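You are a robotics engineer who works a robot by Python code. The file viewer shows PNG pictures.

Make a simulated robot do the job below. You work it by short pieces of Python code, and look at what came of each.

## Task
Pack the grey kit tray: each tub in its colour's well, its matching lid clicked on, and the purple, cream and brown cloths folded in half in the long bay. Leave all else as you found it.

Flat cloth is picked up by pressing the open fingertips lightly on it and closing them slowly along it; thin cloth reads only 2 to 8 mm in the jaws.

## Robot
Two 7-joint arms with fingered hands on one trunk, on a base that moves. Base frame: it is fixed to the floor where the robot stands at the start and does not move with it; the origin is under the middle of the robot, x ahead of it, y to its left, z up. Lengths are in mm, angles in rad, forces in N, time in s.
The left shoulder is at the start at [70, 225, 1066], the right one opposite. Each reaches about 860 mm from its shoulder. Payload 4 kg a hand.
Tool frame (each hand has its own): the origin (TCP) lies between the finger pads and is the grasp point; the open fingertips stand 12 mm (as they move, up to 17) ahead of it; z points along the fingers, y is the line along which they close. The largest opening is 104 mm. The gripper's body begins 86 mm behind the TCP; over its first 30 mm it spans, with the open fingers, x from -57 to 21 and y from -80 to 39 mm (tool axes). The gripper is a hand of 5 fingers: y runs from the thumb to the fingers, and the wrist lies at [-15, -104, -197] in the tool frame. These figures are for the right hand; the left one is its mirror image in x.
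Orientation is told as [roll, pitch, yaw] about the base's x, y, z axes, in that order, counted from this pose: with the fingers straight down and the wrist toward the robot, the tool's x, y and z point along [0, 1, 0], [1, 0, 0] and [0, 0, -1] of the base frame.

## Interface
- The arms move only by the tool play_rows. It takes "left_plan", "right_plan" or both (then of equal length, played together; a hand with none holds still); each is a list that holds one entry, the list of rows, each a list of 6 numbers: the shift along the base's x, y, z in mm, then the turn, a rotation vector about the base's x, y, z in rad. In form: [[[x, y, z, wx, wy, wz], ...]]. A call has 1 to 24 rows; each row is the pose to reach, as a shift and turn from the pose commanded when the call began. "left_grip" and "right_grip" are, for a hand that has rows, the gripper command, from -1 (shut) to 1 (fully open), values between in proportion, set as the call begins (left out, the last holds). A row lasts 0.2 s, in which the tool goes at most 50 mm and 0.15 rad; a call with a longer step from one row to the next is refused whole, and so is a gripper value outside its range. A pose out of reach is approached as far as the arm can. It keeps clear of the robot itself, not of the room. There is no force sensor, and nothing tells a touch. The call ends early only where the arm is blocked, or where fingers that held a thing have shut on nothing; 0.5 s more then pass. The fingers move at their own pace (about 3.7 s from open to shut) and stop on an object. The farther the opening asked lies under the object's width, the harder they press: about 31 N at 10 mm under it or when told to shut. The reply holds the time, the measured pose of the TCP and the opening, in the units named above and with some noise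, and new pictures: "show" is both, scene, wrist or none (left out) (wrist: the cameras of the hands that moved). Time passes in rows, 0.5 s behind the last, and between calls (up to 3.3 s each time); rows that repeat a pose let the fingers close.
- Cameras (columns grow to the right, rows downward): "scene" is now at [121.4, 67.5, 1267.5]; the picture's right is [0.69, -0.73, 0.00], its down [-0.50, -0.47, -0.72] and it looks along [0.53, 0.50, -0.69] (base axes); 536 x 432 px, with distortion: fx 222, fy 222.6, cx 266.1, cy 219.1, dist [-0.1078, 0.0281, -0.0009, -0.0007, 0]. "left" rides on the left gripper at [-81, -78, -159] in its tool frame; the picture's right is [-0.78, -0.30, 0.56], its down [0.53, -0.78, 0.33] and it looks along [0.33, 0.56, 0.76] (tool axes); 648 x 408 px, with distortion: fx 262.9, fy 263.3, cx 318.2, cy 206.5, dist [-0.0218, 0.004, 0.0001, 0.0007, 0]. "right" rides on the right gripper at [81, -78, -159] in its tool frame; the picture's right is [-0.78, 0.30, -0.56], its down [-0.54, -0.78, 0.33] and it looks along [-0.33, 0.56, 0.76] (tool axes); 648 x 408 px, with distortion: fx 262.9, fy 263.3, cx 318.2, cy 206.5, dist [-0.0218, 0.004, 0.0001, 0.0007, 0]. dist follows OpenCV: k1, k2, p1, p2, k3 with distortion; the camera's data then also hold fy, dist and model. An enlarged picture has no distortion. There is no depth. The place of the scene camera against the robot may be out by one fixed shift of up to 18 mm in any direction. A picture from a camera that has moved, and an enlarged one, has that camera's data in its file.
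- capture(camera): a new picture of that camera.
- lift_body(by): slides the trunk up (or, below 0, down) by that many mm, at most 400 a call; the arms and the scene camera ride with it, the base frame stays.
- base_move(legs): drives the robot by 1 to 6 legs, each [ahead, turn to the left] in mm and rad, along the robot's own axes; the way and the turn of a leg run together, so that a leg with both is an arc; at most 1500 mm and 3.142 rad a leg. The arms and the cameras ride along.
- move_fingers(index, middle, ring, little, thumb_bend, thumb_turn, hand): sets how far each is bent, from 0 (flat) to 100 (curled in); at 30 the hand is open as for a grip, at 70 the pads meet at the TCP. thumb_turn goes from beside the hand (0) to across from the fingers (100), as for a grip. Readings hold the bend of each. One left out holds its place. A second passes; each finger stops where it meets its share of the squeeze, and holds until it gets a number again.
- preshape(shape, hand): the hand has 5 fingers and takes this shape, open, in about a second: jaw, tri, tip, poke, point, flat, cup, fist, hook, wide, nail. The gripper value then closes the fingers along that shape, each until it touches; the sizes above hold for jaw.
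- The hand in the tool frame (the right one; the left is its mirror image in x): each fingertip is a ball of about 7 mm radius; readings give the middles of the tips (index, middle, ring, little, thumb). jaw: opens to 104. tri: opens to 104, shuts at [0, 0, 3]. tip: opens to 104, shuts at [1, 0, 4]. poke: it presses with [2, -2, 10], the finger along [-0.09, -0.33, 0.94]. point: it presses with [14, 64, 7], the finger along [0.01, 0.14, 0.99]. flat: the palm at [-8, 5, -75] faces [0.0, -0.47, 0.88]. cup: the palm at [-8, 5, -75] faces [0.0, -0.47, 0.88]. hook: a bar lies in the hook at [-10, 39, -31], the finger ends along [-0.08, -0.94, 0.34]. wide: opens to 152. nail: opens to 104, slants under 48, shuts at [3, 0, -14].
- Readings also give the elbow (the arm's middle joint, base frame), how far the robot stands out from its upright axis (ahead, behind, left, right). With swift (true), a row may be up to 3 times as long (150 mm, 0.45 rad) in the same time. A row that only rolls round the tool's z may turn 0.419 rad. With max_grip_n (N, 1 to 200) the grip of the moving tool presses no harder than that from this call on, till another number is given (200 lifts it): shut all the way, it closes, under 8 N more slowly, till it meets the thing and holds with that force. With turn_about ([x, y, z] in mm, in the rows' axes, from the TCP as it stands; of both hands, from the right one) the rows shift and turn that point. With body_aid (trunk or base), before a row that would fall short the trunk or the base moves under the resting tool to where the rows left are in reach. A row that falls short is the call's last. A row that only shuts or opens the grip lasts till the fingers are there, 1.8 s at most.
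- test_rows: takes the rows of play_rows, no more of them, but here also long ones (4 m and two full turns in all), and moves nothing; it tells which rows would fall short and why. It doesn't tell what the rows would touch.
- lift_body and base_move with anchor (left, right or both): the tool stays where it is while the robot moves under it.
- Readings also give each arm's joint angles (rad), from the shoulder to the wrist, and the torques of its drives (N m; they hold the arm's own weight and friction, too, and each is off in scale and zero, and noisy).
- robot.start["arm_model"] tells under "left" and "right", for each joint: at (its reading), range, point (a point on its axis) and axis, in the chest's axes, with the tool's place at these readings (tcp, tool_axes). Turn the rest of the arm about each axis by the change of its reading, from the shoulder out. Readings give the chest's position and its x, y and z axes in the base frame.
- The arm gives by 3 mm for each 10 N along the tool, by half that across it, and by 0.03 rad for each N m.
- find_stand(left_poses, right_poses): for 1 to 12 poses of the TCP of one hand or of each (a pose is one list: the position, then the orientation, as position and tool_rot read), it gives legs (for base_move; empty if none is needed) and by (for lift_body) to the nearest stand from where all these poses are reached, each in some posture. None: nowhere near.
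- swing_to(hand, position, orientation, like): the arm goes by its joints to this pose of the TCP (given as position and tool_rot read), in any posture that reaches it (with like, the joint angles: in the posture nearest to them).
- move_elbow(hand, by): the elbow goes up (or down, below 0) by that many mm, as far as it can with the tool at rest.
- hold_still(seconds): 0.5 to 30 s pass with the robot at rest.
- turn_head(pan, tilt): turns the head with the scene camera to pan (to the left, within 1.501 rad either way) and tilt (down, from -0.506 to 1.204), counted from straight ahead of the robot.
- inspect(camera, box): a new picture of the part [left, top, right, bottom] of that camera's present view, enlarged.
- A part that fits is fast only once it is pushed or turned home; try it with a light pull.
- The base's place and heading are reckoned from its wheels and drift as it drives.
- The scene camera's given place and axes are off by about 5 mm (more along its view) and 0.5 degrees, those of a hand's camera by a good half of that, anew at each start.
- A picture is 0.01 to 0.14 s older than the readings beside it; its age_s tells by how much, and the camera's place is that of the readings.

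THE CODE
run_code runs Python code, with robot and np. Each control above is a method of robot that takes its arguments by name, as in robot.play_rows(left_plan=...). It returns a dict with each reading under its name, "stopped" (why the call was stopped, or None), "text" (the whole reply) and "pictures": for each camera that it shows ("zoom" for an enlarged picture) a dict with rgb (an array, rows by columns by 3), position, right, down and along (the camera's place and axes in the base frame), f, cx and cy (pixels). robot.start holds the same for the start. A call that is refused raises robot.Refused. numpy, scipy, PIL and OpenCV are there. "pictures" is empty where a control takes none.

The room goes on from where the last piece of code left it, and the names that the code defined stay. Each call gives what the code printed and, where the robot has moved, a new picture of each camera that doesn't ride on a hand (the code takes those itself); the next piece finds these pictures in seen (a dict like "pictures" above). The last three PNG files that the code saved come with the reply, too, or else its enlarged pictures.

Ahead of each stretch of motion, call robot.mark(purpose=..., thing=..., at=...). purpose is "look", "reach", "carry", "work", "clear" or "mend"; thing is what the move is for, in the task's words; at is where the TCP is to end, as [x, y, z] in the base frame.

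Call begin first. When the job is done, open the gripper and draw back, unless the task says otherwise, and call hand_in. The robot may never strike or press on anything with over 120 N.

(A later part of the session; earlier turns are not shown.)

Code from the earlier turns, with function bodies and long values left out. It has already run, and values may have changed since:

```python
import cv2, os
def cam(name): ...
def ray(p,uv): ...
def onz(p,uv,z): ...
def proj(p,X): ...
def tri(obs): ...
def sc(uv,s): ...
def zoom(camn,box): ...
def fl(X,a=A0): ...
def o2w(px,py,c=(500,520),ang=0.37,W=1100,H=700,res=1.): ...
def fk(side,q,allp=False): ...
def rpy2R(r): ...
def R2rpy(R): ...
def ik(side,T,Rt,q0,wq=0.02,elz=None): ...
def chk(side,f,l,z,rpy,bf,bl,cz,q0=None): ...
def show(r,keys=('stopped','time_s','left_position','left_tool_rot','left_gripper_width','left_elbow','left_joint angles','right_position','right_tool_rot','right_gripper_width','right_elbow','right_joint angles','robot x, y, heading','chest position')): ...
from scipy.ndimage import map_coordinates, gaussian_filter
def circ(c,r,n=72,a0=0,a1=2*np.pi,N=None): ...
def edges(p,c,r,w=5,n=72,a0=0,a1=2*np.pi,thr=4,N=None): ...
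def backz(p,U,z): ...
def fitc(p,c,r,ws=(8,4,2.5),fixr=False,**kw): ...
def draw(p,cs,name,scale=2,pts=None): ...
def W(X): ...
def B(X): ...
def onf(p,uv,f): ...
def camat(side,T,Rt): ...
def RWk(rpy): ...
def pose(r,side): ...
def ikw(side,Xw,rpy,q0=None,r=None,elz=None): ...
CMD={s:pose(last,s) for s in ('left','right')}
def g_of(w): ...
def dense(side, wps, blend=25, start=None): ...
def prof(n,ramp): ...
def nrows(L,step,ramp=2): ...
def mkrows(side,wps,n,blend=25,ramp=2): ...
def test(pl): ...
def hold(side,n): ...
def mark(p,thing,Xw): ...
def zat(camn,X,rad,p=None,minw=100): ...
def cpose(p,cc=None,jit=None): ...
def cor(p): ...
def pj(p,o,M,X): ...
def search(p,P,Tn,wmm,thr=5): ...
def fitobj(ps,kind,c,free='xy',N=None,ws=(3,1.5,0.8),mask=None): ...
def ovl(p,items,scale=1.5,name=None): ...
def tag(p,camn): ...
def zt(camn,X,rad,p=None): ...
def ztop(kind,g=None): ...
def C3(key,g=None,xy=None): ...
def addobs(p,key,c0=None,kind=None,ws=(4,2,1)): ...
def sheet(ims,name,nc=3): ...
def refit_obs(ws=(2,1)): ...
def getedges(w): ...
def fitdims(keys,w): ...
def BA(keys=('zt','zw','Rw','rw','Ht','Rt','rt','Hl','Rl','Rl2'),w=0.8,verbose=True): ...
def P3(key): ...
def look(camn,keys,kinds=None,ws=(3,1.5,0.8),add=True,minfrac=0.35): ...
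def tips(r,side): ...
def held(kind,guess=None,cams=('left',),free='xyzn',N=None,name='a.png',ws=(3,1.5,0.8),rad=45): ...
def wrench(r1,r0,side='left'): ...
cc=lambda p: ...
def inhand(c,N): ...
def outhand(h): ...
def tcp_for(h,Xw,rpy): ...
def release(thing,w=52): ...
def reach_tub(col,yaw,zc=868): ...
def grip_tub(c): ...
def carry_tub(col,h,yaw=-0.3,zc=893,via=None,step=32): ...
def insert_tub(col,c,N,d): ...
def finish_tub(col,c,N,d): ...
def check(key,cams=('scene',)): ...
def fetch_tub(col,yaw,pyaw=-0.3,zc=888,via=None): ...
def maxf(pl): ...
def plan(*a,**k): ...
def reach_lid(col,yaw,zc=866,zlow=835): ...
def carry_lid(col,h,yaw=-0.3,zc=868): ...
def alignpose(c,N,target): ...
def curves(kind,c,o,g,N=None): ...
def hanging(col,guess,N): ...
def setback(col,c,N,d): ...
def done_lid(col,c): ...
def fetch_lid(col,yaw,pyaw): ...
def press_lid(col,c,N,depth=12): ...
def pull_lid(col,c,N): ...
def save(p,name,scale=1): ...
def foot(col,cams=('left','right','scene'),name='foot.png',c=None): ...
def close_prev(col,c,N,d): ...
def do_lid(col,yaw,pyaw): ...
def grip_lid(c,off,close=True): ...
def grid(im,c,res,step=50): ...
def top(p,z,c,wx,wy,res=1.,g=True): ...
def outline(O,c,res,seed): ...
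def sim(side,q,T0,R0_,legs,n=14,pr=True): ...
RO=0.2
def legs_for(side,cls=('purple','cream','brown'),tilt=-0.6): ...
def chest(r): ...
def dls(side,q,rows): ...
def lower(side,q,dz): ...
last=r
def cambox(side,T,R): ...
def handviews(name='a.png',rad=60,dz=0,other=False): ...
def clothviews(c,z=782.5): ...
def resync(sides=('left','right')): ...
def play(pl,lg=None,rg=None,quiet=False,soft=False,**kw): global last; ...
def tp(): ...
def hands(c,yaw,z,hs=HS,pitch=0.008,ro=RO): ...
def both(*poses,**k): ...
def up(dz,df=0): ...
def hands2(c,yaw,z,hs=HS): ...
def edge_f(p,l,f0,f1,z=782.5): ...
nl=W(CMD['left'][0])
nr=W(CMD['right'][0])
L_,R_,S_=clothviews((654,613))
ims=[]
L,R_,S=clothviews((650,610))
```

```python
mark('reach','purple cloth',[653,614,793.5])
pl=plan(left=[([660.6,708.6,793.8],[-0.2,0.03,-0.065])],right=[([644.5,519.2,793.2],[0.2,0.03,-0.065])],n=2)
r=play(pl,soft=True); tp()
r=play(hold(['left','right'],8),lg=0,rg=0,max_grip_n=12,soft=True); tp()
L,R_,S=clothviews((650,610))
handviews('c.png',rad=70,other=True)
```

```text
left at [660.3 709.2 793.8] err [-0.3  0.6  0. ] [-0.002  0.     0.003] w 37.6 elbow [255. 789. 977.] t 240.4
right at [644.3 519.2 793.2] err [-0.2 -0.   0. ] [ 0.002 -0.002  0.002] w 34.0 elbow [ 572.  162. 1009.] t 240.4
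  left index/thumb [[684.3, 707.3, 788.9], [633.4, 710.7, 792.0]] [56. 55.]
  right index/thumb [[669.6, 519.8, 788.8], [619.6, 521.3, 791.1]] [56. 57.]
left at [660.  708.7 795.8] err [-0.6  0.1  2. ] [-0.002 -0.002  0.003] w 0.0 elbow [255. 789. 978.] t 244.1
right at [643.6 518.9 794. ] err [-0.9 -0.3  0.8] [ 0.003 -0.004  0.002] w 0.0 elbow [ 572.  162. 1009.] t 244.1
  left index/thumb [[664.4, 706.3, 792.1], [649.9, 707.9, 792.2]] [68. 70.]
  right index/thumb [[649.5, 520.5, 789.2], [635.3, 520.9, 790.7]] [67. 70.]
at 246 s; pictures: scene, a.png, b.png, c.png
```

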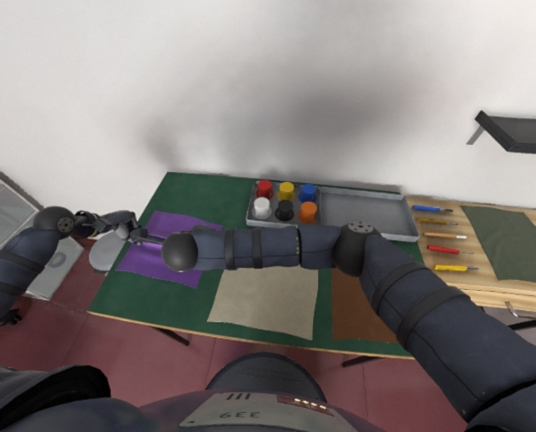

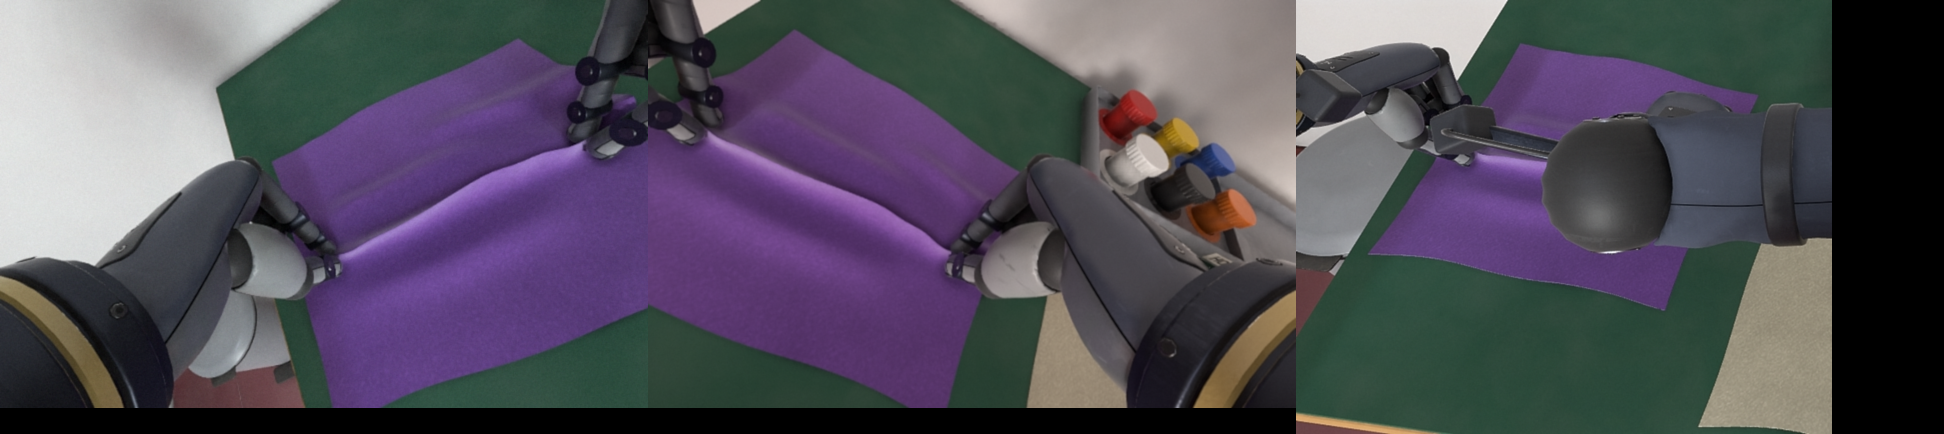

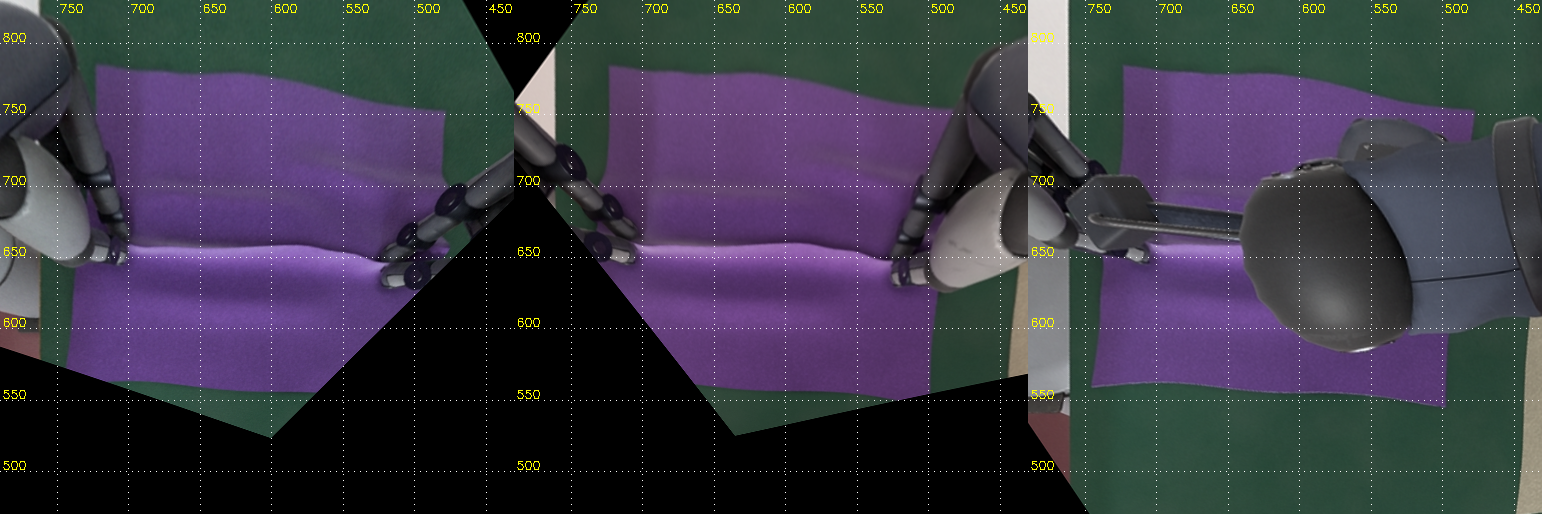

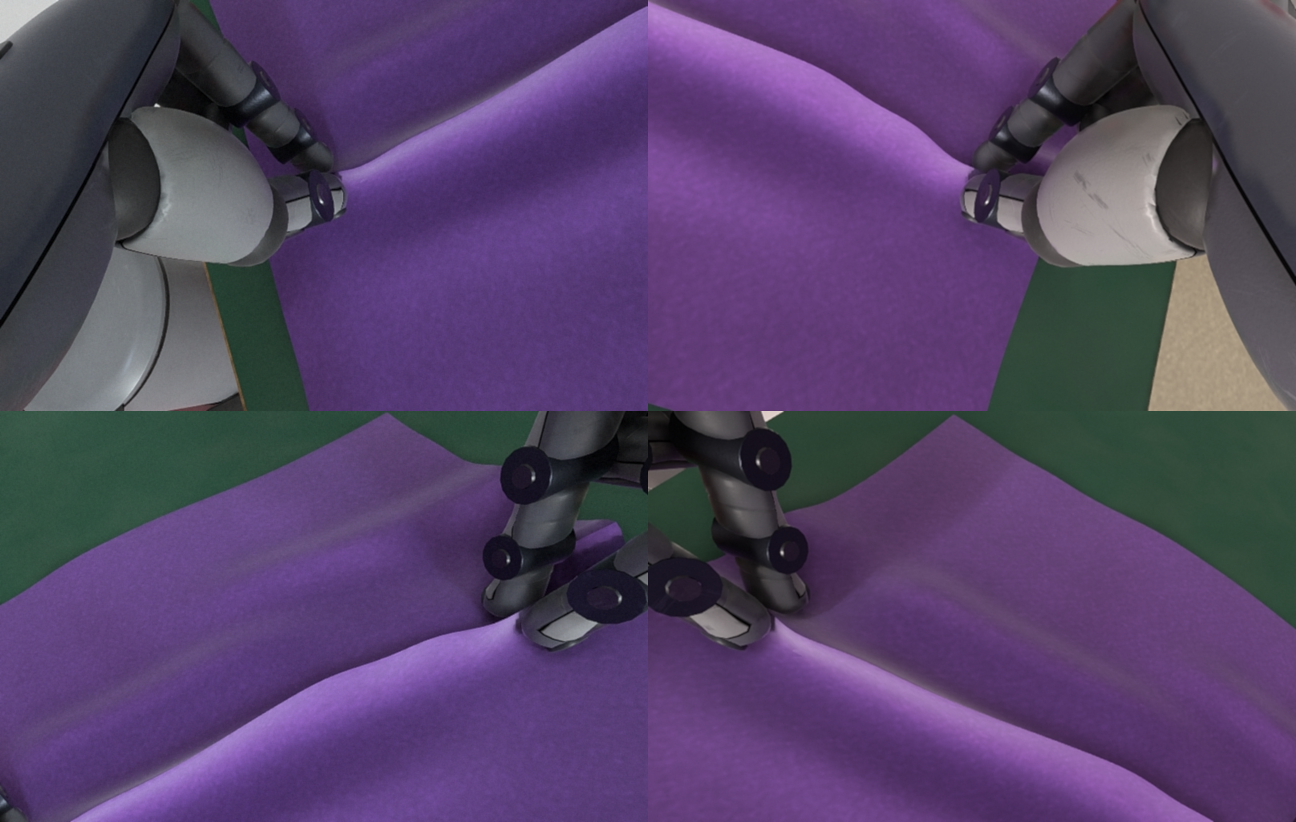

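```python
mark('carry','purple cloth',[665,612,835])
pl=plan(left=[([661,708.6,810],None),([668,707,835],[-0.2,0.0,-0.05])],right=[([646,519.2,810],None),([658,518,835],[0.2,0.0,-0.05])],step=10)
print(len(pl['left']))
r=play(pl,soft=True); tp()
L,R_,S=clothviews((650,610))
handviews('c.png',rad=70,other=True)
```

```text
7
left at [668.1 707.2 835.1] err [0.1 0.2 0.1] [ 0.003  0.005 -0.004] w 0.0 elbow [260. 796. 990.] t 247.9
right at [657.9 518.1 835.2] err [-0.1  0.1  0.2] [-0.001  0.004  0.002] w 0.0 elbow [ 584.  161. 1032.] t 247.9
  left index/thumb [[672.7, 704.6, 831.0], [658.4, 706.8, 831.1]] [68. 70.]
  right index/thumb [[663.8, 519.8, 830.5], [649.6, 519.9, 831.7]] [67. 70.]
at 250 s; pictures: scene, a.png, b.png, c.png
```

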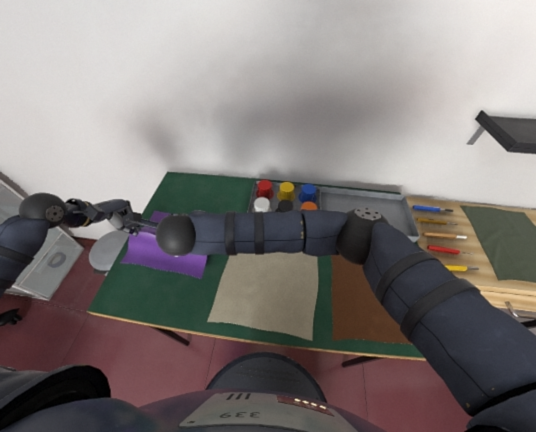

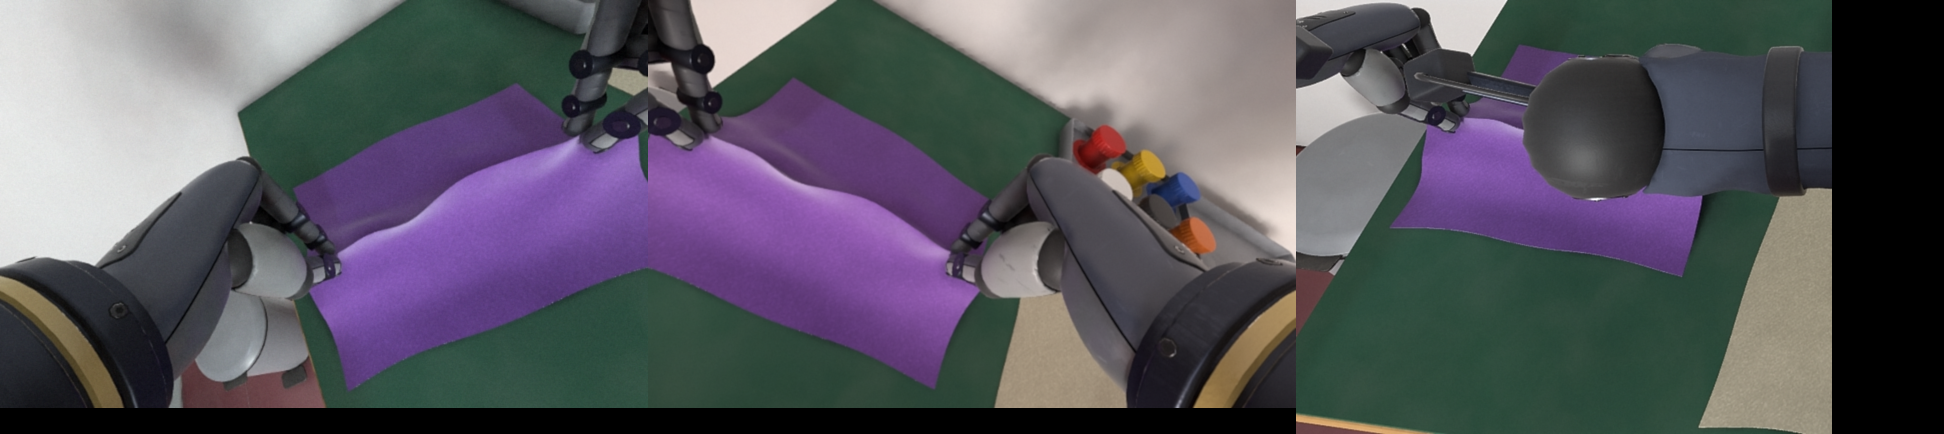

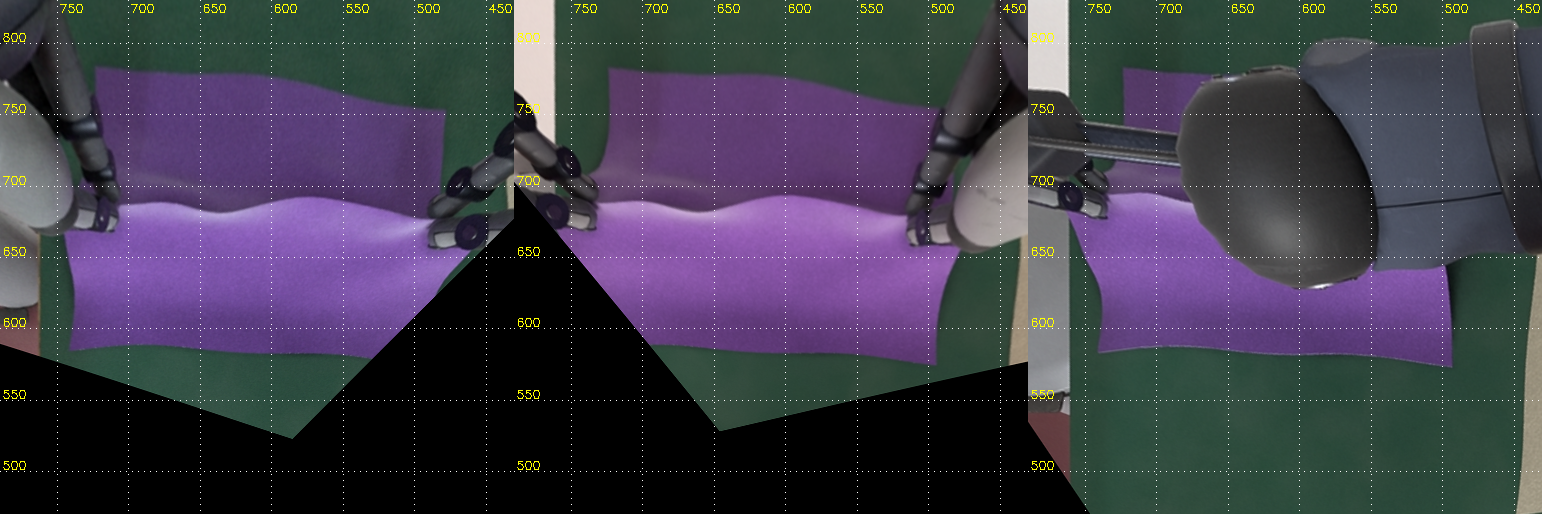

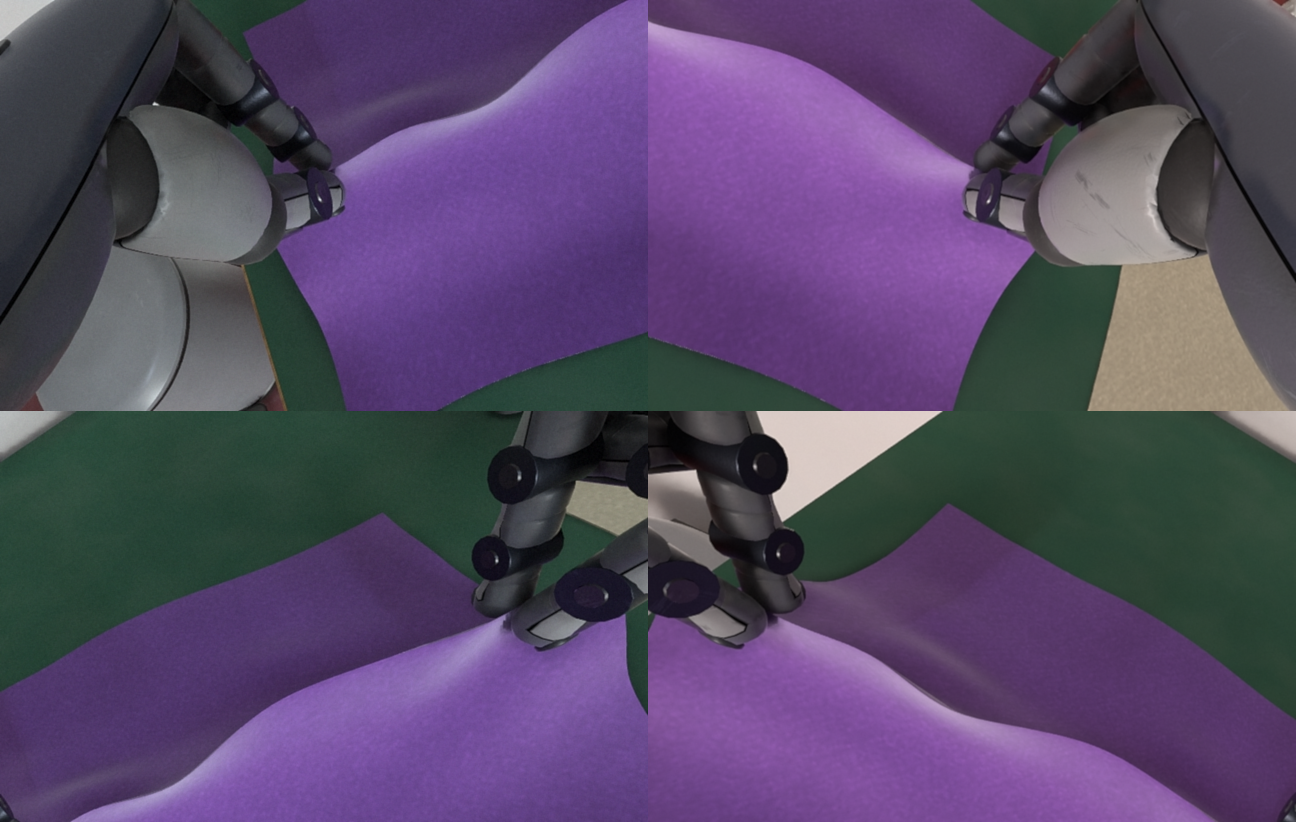

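```python
for s_ in ('left','right'):
    print(s_,np.array(last[s_+'_fingertips']).round(),'\n',(W(tips(last,s_))-W(pose(last,s_)[0])).round(), np.round(last[s_+'_joint angles'],2))
HP=96.5
def hp(f,l,z,pitch=0,yaw=0,hs=None): return hands((f,l),yaw,z,hs or HP,pitch)
wps=[hp(690,608,900,-0.05,-0.02),hp(705,540,955,-0.12),hp(720,120,965,-0.15),hp(750,30,968,-0.15),hp(792,22,966,-0.15)]
for s_ in ('left','right'):
    q=last[s_+'_joint angles']
    sim(s_,q,*CMD[s_],[(str(i),[w[s_]]) for i,w in enumerate(wps+[hp(792,22,900,-0.1),hp(890,22,803,-0.1)])])
pl=both(*wps,step=40,blend=40,ramp=3); print(len(pl['left']))
test(pl)
```

```text
left [[ -2.   5.   4.]
 [  9.  -2. -58.]
 [ 25.  -4. -66.]
 [ 36.  -5. -70.]
 [ -0. -10.   4.]] 
 [[  5.  -3.  -4.]
 [ -1.  21.  56.]
 [ -1.  38.  60.]
 [ -2.  49.  62.]
 [-10.  -0.  -4.]] [-0.27  1.04  0.29  1.92  1.19 -1.06  0.15]
right [[  1.   6.   5.]
 [ -8.  -2. -58.]
 [-25.  -4. -66.]
 [-37.  -6. -71.]
 [  1.  -8.   4.]] 
 [[  6.   2.  -5.]
 [ -3. -19.  55.]
 [ -5. -37.  60.]
 [ -8. -50.  62.]
 [ -8.   2.  -3.]] [ 1.19 -0.24 -1.62  1.48 -2.61  1.54 -1.28]
l 0              [-0.16  1.11  0.3   1.96  1.22 -1.12  0.26] elbow [ 281.  808. 1010.] minz 989.0 err 0.1 tight []
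l 1              [ 0.07  1.16  0.12  2.14  1.1  -1.18  0.56] elbow [ 314.  813. 1024.] minz 1010.0 err 0.1 tight []
l 2              [ 0.91  0.08 -0.98  1.99  0.23 -1.83  1.18] elbow [555. 521. 957.] minz 945.0 err 0.1 tight []
l 3              [ 1.   -0.15 -1.04  1.64  0.18 -1.72  1.21] elbow [567. 444. 985.] minz 957.0 err 0.1 tight []
l 4              [ 1.05 -0.18 -1.01  1.47  0.2  -1.61  1.16] elbow [573. 436. 999.] minz 985.0 err 0.1 tight []
l 5              [ 0.96 -0.16 -1.06  1.41  0.18 -1.5   1.18] elbow [558. 443. 973.] minz 973.0 err 0.0 tight []
l 6              [ 1.01 -0.28 -1.05  0.76  0.2  -0.99  1.09] elbow [559. 403. 994.] minz 973.0 err 0.1 tight [(2, 0.12)]
r 0              [ 1.3  -0.21 -1.54  1.51 -2.56  1.57 -1.37] elbow [ 599.  151. 1067.] minz 1033.0 err 0.1 tight []
r 1              [ 1.39 -0.01 -1.47  1.77 -2.52  1.64 -1.41] elbow [ 617.   84. 1093.] minz 1068.0 err 0.1 tight []
r 2              [ 1.32  1.37 -1.35  2.26 -2.21  0.98 -2.01] elbow [ 379. -260. 1134.] minz 1091.0 err 0.1 tight []
r 3              [ 1.32  1.48 -1.35  2.03 -1.94  0.8  -2.39] elbow [ 345. -267. 1144.] minz 1135.0 err 0.1 tight []
r 4              [ 1.34  1.37 -1.34  1.87 -1.9   0.8  -2.47] elbow [ 379. -260. 1136.] minz 1136.0 err 0.2 tight []
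r 5              [ 1.24  1.33 -1.41  1.81 -1.97  0.7  -2.45] elbow [ 389. -256. 1123.] minz 1123.0 err 0.0 tight []
r 6              [ 1.16  0.98 -1.46  1.28 -1.85  0.52 -2.68] elbow [ 479. -202. 1073.] minz 1073.0 err 0.1 tight []
21
every row is in reach
left fingertips at the last pose, as now bent (base frame): [[699.0, 401.0, 963.0], [675.0, 416.0, 1021.0], [667.0, 432.0, 1025.0], [661.0, 443.0, 1027.0], [686.0, 398.0, 961.0]]
right fingertips at the last pose, as now bent (base frame): [[770.0, 226.0, 962.0], [761.0, 200.0, 1020.0], [766.0, 182.0, 1025.0], [768.0, 169.0, 1027.0], [757.0, 219.0, 961.0]]
at 253 s; pictures: scene
```

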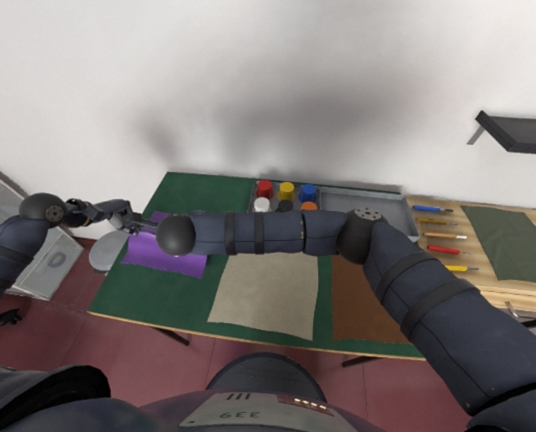

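```python
mark('carry','purple cloth',[792,22,962])
wps=[hp(686,611,915,-0.05,-0.02),hp(700,565,962,-0.1),hp(718,130,968,-0.12),hp(745,34,970,-0.12),hp(794,22,964,-0.12)]
pl=both(*wps,step=38,blend=40,ramp=3); print(len(pl['left']))
r=play(pl,soft=True); tp()
print(np.round(last['left_joint angles'],2),np.round(last['right_joint angles'],2))
L=tag(cam('left'),'left'); R_=tag(cam('right'),'right'); S=zt('scene',B([820,25,860]),230)
sheet([L['rgb'],R_['rgb']],'a.png',2); save(S['rgb'],'b.png')
```

```text
23
left at [794.3 117.8 963.6] err [ 0.3 -0.7 -0.4] [-0.003  0.001  0.   ] w 0.0 elbow [ 609.  471. 1079.] t 258.5
right at [794.3 -74.4 964. ] err [0.3 0.1 0. ] [ 0.001 -0.002 -0.003] w 0.0 elbow [ 385. -259. 1141.] t 258.5
  left index/thumb [[799.4, 115.5, 960.1], [786.8, 115.5, 958.7]] [68. 70.]
  right index/thumb [[800.7, -72.5, 960.1], [786.4, -74.9, 959.0]] [67. 70.]
[ 1.34 -0.06 -1.33  1.44  0.57 -1.48  1.45] [ 1.43  1.35 -1.44  1.84 -1.87  0.82 -2.48]
at 259 s; pictures: scene, a.png, b.png
```

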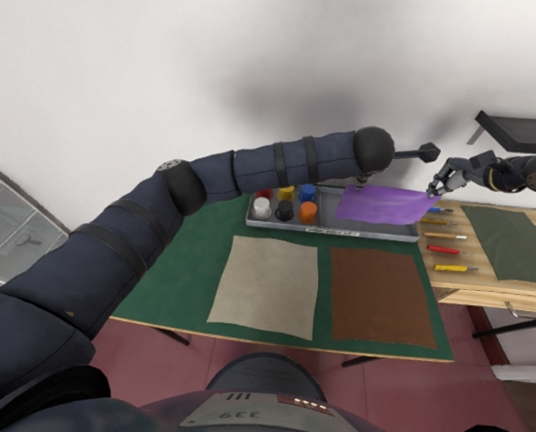

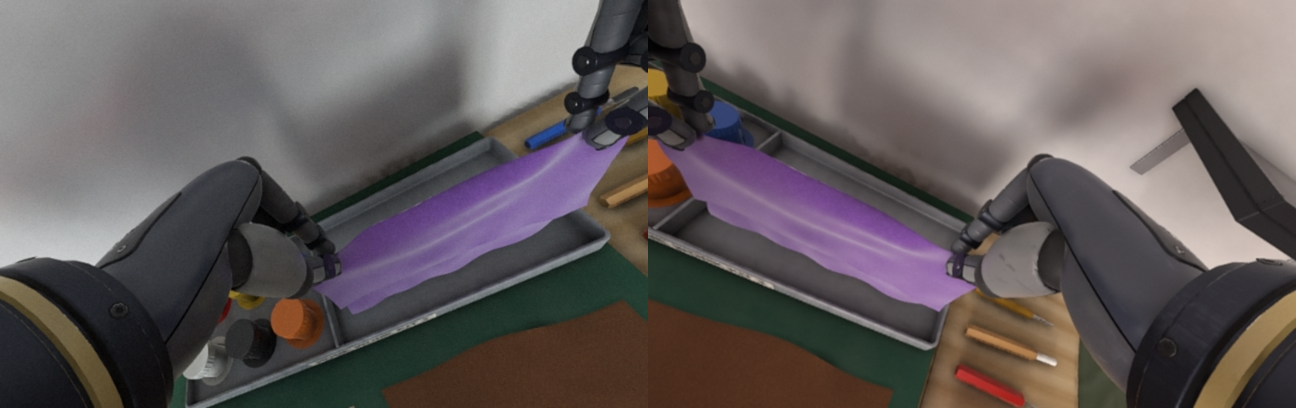

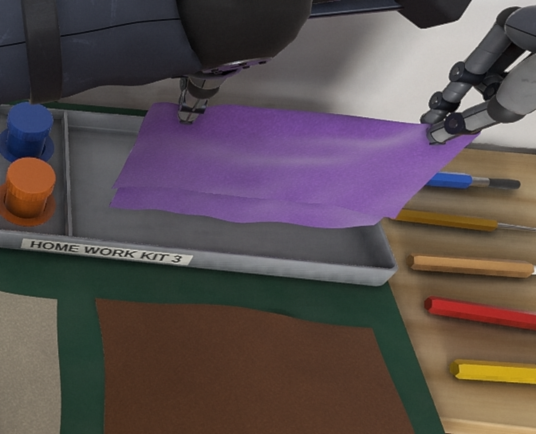

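```python
ZL1=zt('scene',B([795,130,850]),70); ZL2=zt('right',B([795,130,850]),70)
ZR1=zt('scene',B([795,-85,850]),70); ZR2=zt('left',B([795,-85,850]),70)
from PIL import Image, ImageDraw
def enh(im,g=1.0):
    x=im.astype(float); return np.clip((x-x.mean())*1.8+128,0,255).astype(np.uint8)
sheet([enh(p['rgb']) for p in (ZL1,ZL2,ZR1,ZR2)],'a.png',2)
print([p['rgb'].shape for p in (ZL1,ZL2,ZR1,ZR2)])
```

```text
[(434, 536, 3), (411, 648, 3), (434, 536, 3), (411, 648, 3)]
at 263 s; pictures: a.png
```

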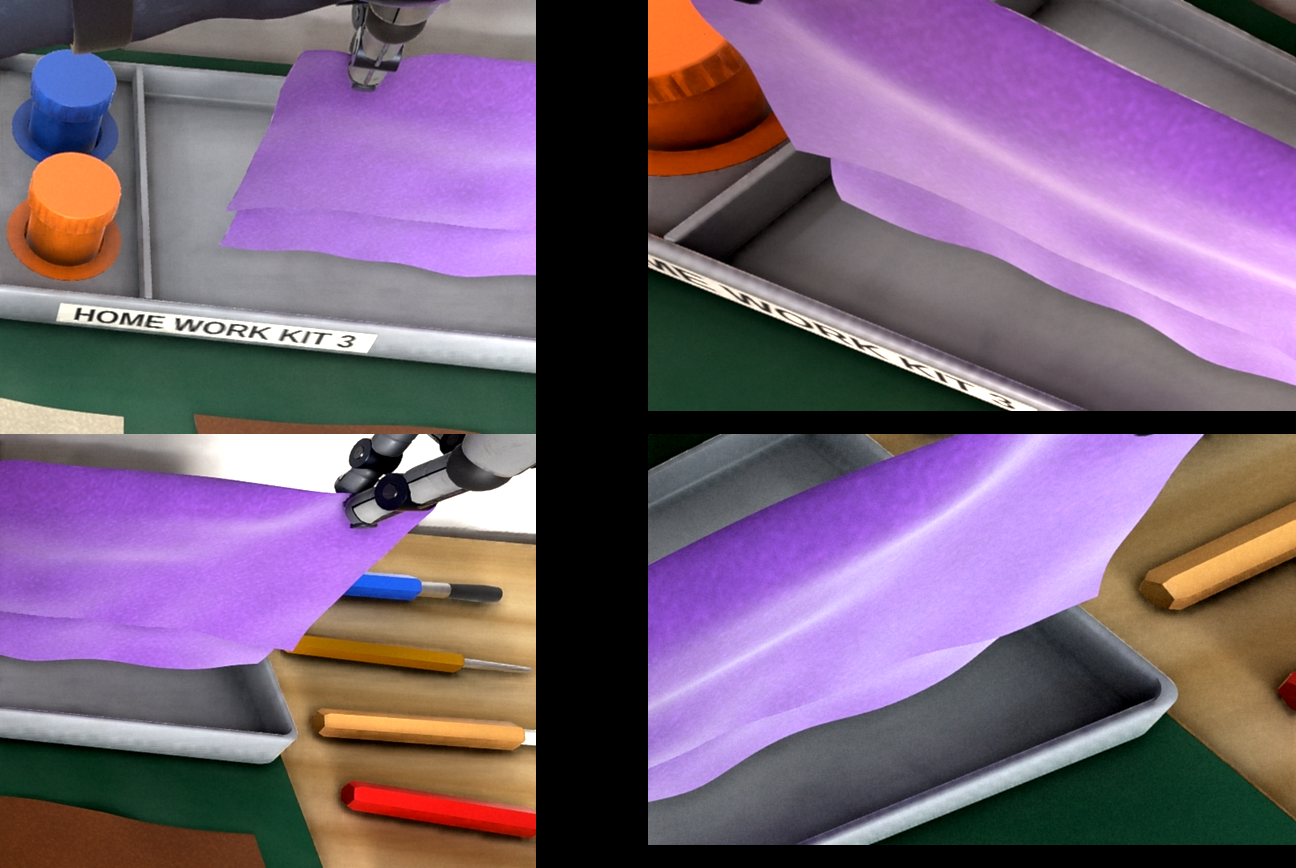

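```python
def T3(*obs):
    X,res=tri([(cor(p),uv) for p,uv in obs]); return W(X).round(1),res
print('short L',T3((ZL1,(227,211)),(ZL2,(795-648,150))))
print('long L',T3((ZL1,(220,246)),(ZL2,(841-648,201))))
print('short R',T3((ZR1,(293,651-434)),(ZR2,(1098-648,596-434))))
print('top L', W(onz(cor(ZL1),(302,52),958)).round())
def onf(p,uv,f):
    o,v=ray(cor(p),uv); o=W(o); v=W(v); return (o+v*(f-o[0])/v[0]).round(1)
for uv in [(220,246),(290,251),(400,265),(460,277),(535,275)]: print('long',onf(ZL1,uv,800),onf(ZL1,uv,810))
for uv in [(0,659-434),(90,660-434),(175,669-434),(255,663-434)]: print('long',onf(ZR1,uv,800),onf(ZR1,uv,815))
for uv in [(227,211),(300,208),(420,222),(535,230)]: print('short',onf(ZL1,uv,795))
for uv in [(0,613-434),(130,624-434),(210,636-434),(293,651-434)]: print('short',onf(ZR1,uv,795))
```

```text
short L (array([792.6, 147.7, 852.3]), [0.0, 0.0])
long L (array([793.6, 144.2, 823.7]), [0.0, 0.0])
short R (array([ 790.7, -102.1,  851.7]), [0.3, 0.3])
top L [794. 142. 958.]
long [800.  141.9 816.1] [810.  138.4 804.3]
long [800.  106.5 817.7] [810.  102.2 805.9]
long [800.   50.1 815.3] [810.   44.5 803.4]
long [800.   18.1 810.5] [810.   11.8 798.5]
long [800.  -16.3 818.1] [810.  -23.4 806.2]
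long [800.   34.  809.5] [815.   25.  791.5]
long [800.  -13.3 816.6] [815.  -23.9 798.8]
long [800.  -60.2 816.1] [815.  -72.4 798.3]
long [800.  -97.3 828.1] [ 815.  -110.8  810.8]
short [795.  146.9 849.5]
short [795.  113.3 857. ]
short [795.   55.2 855.3]
short [795.    1.6 857.6]
short [795.   51.2 854.5]
short [795.  -16.7 855.8]
short [795.  -59.9 852.4]
short [ 795.  -105.7  846.9]
at 263 s; pictures: none, as the robot has not moved
```

```python
mark('carry','purple cloth',[808,23,913])
pl=both(hp(783,23,935,-0.1),hp(784,23,926,-0.1),hp(808,23,913,-0.1),step=14,blend=8,ramp=2); print(len(pl['left']))
r=play(pl,soft=True)
def bayviews(z=810,f=795,name='a.png',rad=70):
    P=[zt('scene',B([f,120,z]),rad),zt('right',B([f,120,z]),rad),zt('scene',B([f,-75,z]),rad),zt('left',B([f,-75,z]),rad)]
    sheet([enh(p['rgb']) for p in P],name,2); return P
ZL1,ZL2,ZR1,ZR2=bayviews()
```

```text
7
left at [808.  119.3 912.9] err [ 0.  -0.2 -0.1] [0.005 0.001 0.001] w 0.0 elbow [ 613.  475. 1096.] t 265.4
right at [808.  -73.9 912.8] err [ 0.  -0.4 -0.2] [ 0.002 -0.    -0.003] w 0.0 elbow [ 403. -252. 1129.] t 265.4
at 267 s; pictures: scene, a.png
```

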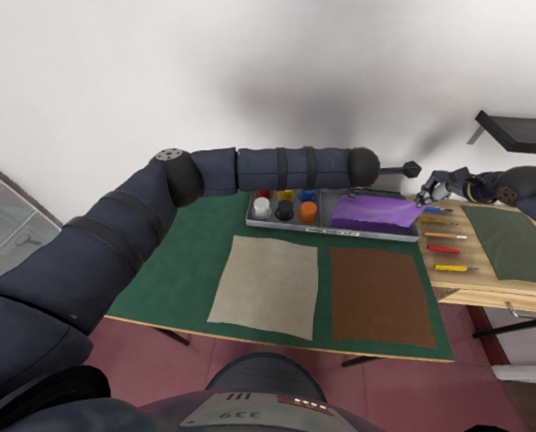

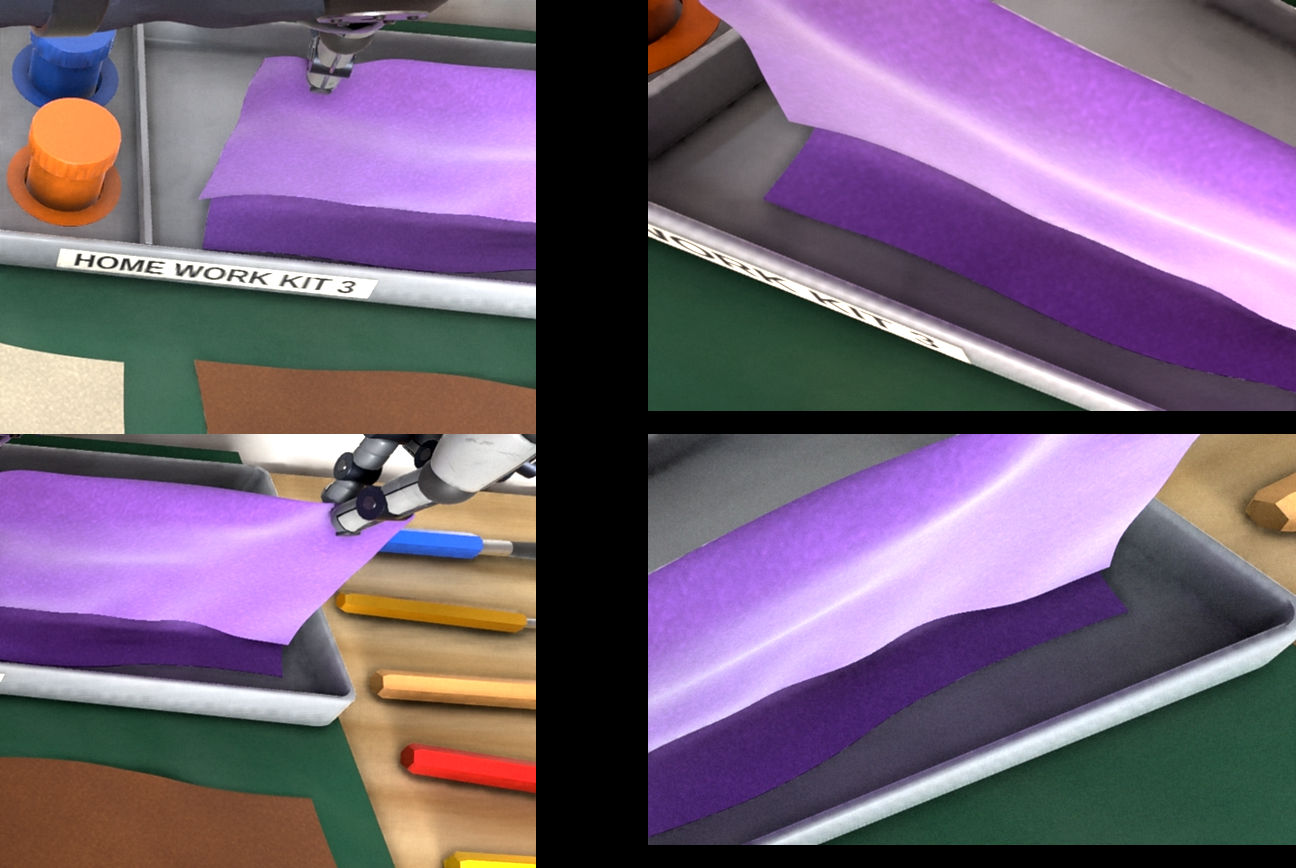

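```python
print('short L',T3((ZL1,(200,199)),(ZL2,(790-648,121))))
print('long L',T3((ZL1,(203,249)),(ZL2,(764-648,199))))
print('short R',T3((ZR1,(289,644-434)),(ZR2,(1110-648,567-434))))
print('long R',T3((ZR1,(283,676-434)),(ZR2,(1128-648,611-434))))
for uv in [(764,199),(900,247),(1000,292),(1130,348),(1295,390)]: print(W(onz(cor(ZL2),(uv[0]-648,uv[1]),786)).round(1))
for uv in [(650,833),(800,768),(900,706),(1000,655),(1128,611)]: print(W(onz(cor(ZR2),(uv[0]-648,uv[1]-434),786)).round(1))
for uv in [(200,199),(260,195),(350,199),(450,215),(535,222)]: print('short',onf(ZL1,uv,800), W(onz(cor(ZL1),uv,802)).round(1))
for uv in [(0,607),(100,616),(180,620),(240,635),(289,644)]: print('short',W(onz(cor(ZR1),(uv[0],uv[1]-434),802)).round(1))
```

```text
short L (array([805.8, 148.7, 801.7]), [0.1, 0.1])
long L (array([785.2, 144.5, 785.3]), [0.2, 0.2])
short R (array([804.8, -99.9, 802.6]), [0.1, 0.1])
long R (array([ 794.6, -102.4,  785.9]), [0.2, 0.2])
[785.2 144.2 786. ]
[787.7 103.6 786. ]
[786.9  69.6 786. ]
[786.4  23.6 786. ]
[795.2 -34.3 786. ]
[788.   71.5 786. ]
[788.7  13.7 786. ]
[795.  -26.6 786. ]
[797.7 -63.2 786. ]
[ 794.6 -102.6  786. ]
short [800.  150.5 808.4] [805.4 148.8 802. ]
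short [800.  121.7 816.5] [812.3 116.8 802. ]
short [800.   77.2 820.5] [815.7  69.3 802. ]
short [800.   25.3 815.7] [811.6  18.2 802. ]
short [800.  -16.5 816.9] [812.6 -25.5 802. ]
short [811.2  58.  802. ]
short [811.9   1.9 802. ]
short [814.9 -43.  802. ]
short [808.2 -74.4 802. ]
short [ 805.2 -100.2  802. ]
at 267 s; pictures: none, as the robot has not moved
```

```python
mark('work','purple cloth',[822,23,878])
def hq(fl,fr,z,pitch=-0.1,l=23,hs=None):
    h=hs or HP
    return {'left':([fl,l+h,z],[-RO,pitch,0]),'right':([fr,l-h,z],[RO,pitch,0])}
pl=both(hq(785,789,908),hq(785,789,896),hq(820,825,878),step=14,blend=6,ramp=2); print(len(pl['left']))
r=play(pl,soft=True)
ZL1,ZL2,ZR1,ZR2=bayviews()
```

```text
8
left at [820.  119.4 877.6] err [ 0.  -0.1 -0.4] [0.005 0.001 0.001] w 0.0 elbow [ 608.  469. 1076.] t 268.7
right at [825.  -74.  877.7] err [-0.  -0.5 -0.3] [ 0.002 -0.    -0.003] w 0.0 elbow [ 420. -244. 1116.] t 268.7
at 269 s; pictures: scene, a.png
```

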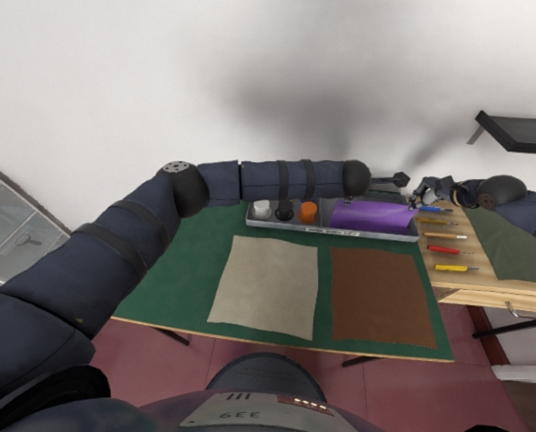

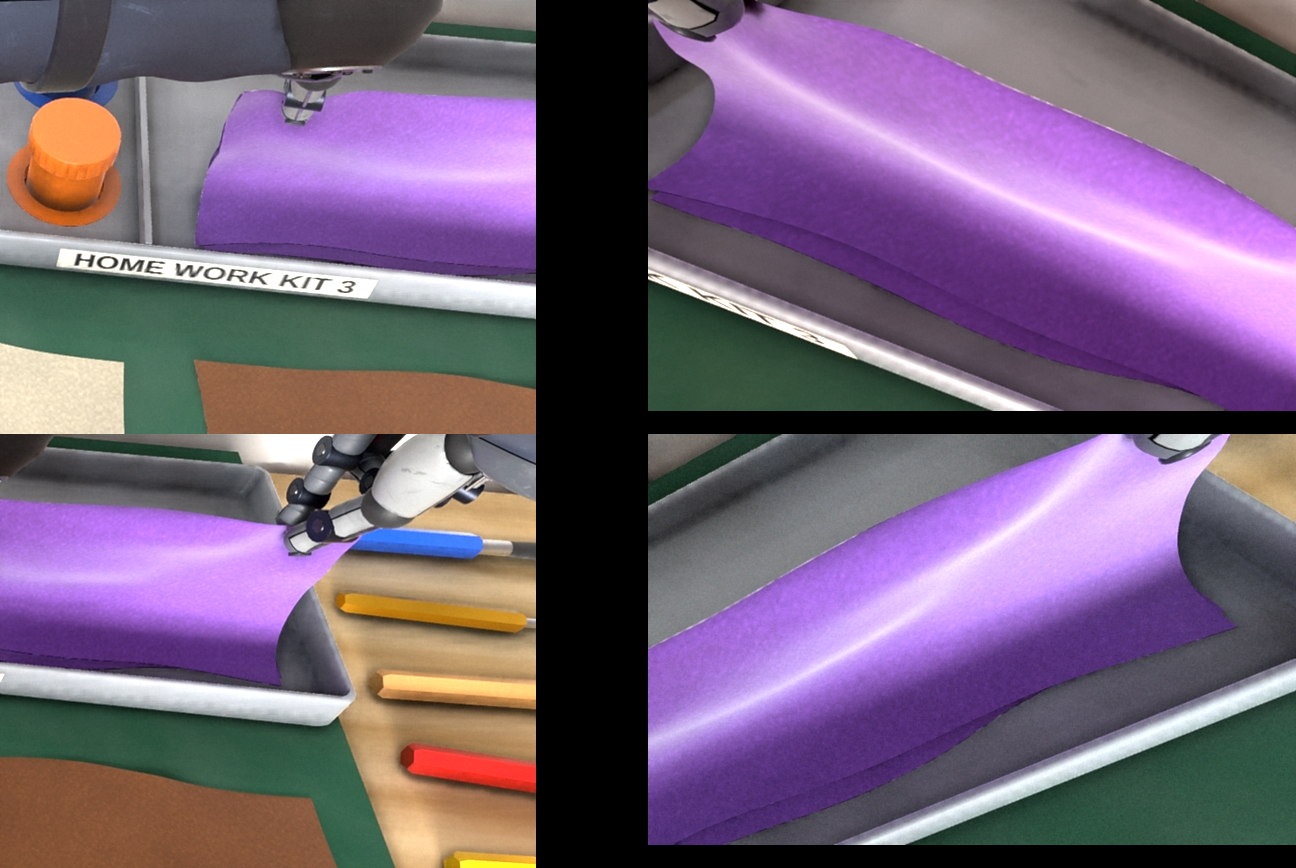

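```python
mark('work','purple cloth',[888,23,807])
pl=both(hq(850,856,852,-0.06),hq(875,880,824,-0.02),hq(886,891,807,0.0),step=18,blend=15,ramp=2); print(len(pl['left']))
test(pl)
r=play(pl,soft=True); tp()
ZL1,ZL2,ZR1,ZR2=bayviews(z=795,f=860,rad=80)
L=tag(cam('left'),'left'); R_=tag(cam('right'),'right'); S=zt('scene',B([850,25,790]),200)
sheet([top(p,788,(850,28),220,340,0.55) for p in (L,R_,S)],'b.png',3)
```

```text
8
every row is in reach
left fingertips at the last pose, as now bent (base frame): [[786.0, 436.0, 804.0], [770.0, 455.0, 863.0], [763.0, 470.0, 867.0], [757.0, 482.0, 869.0], [772.0, 432.0, 803.0]]
right fingertips at the last pose, as now bent (base frame): [[861.0, 263.0, 802.0], [860.0, 240.0, 862.0], [866.0, 223.0, 867.0], [869.0, 210.0, 869.0], [848.0, 256.0, 803.0]]
left at [886.1 119.4 806.6] err [ 0.1 -0.1 -0.4] [-0.001 -0.005 -0.004] w 0.0 elbow [ 588.  411. 1053.] t 270.7
right at [891.7 -73.5 806.8] err [ 0.7 -0.  -0.2] [0.001 0.    0.004] w 0.0 elbow [ 497. -193. 1086.] t 270.7
  left index/thumb [[890.9, 117.0, 802.5], [878.2, 117.0, 802.5]] [68. 70.]
  right index/thumb [[897.6, -71.5, 802.1], [883.3, -74.1, 802.8]] [67. 70.]
at 273 s; pictures: scene, a.png, b.png
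```

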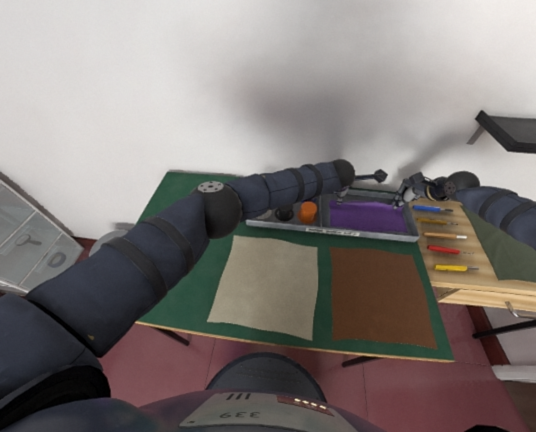

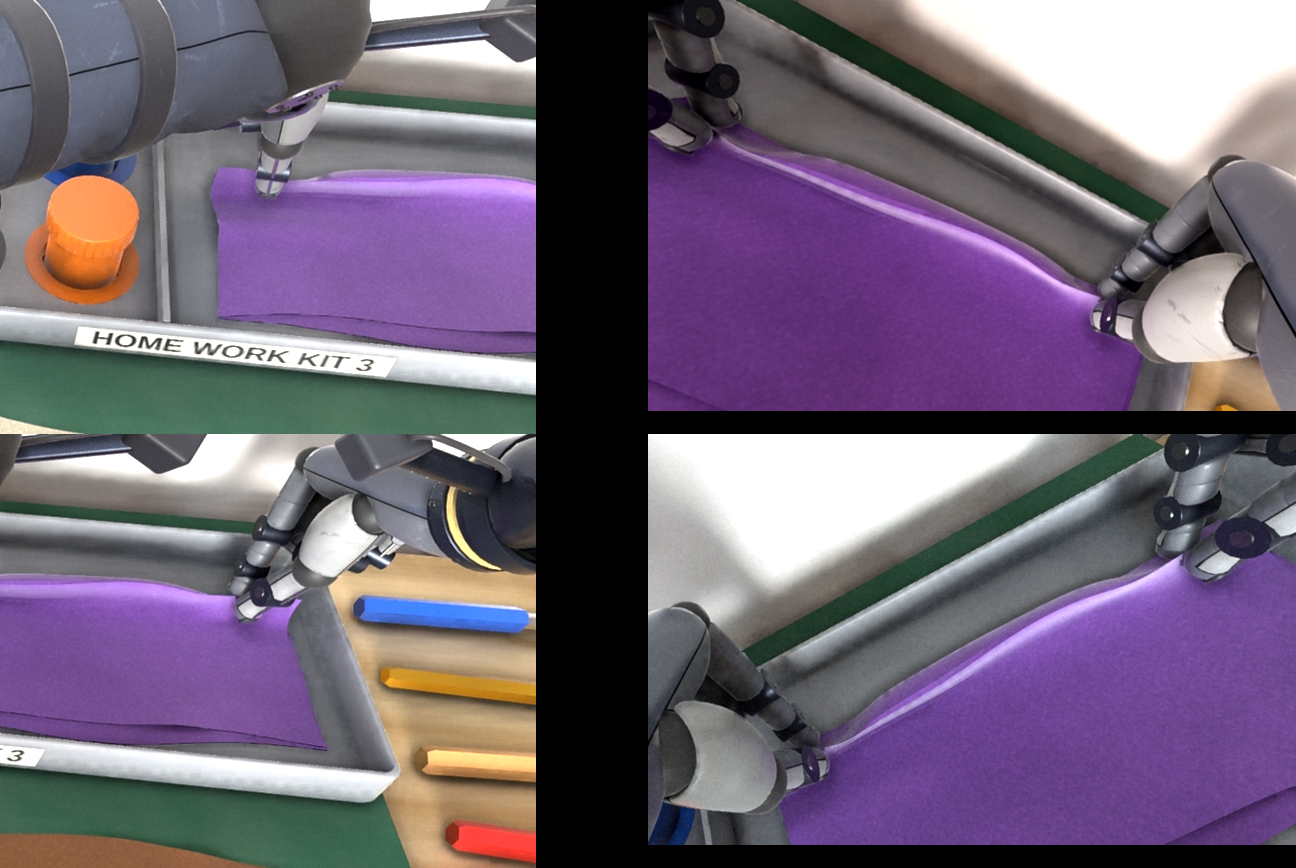

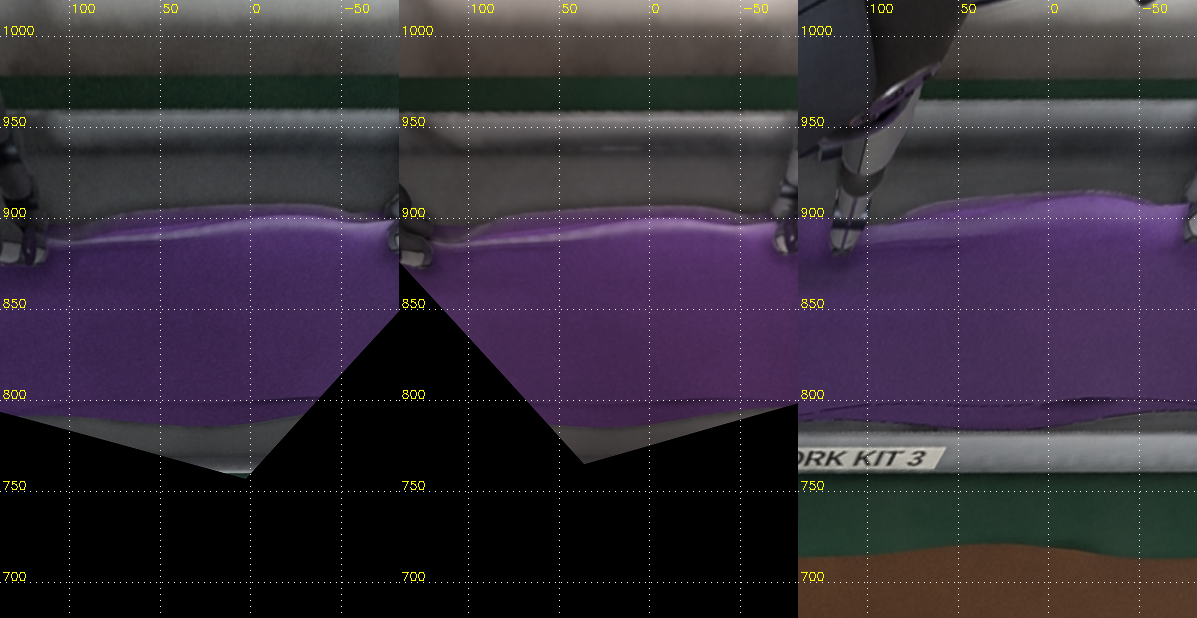

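```python
mark('clear','purple cloth',[850,23,875])
pl=both(hq(884,889,830,0.0),hq(850,850,880,-0.03),step=22,blend=15,ramp=2)
pl={k:np.r_[np.zeros((3,6)),v] for k,v in pl.items()}; print(len(pl['left']))
r=play(pl,lg=58,rg=58,soft=True); tp()
ZL1,ZL2,ZR1,ZR2=bayviews(z=795,f=860,rad=80)
L=tag(cam('left'),'left'); R_=tag(cam('right'),'right'); S=zt('scene',B([850,25,790]),200)
sheet([top(p,788,(850,28),340,220,0.55) for p in (L,R_,S)],'b.png',3)
```

```text
9
left at [849.8 119.2 880.6] err [-0.2 -0.3  0.6] [0.001 0.    0.001] w 57.4 elbow [ 607.  453. 1085.] t 276.1
right at [850.1 -74.3 880.1] err [ 0.1 -0.8  0.1] [0.001 0.004 0.001] w 60.1 elbow [ 451. -229. 1118.] t 276.1
  left index/thumb [[885.7, 118.0, 878.1], [813.4, 118.5, 877.2]] [47. 49.]
  right index/thumb [[886.5, -72.7, 876.8], [813.6, -73.6, 876.5]] [47. 47.]
at 276 s; pictures: scene, a.png, b.png
```

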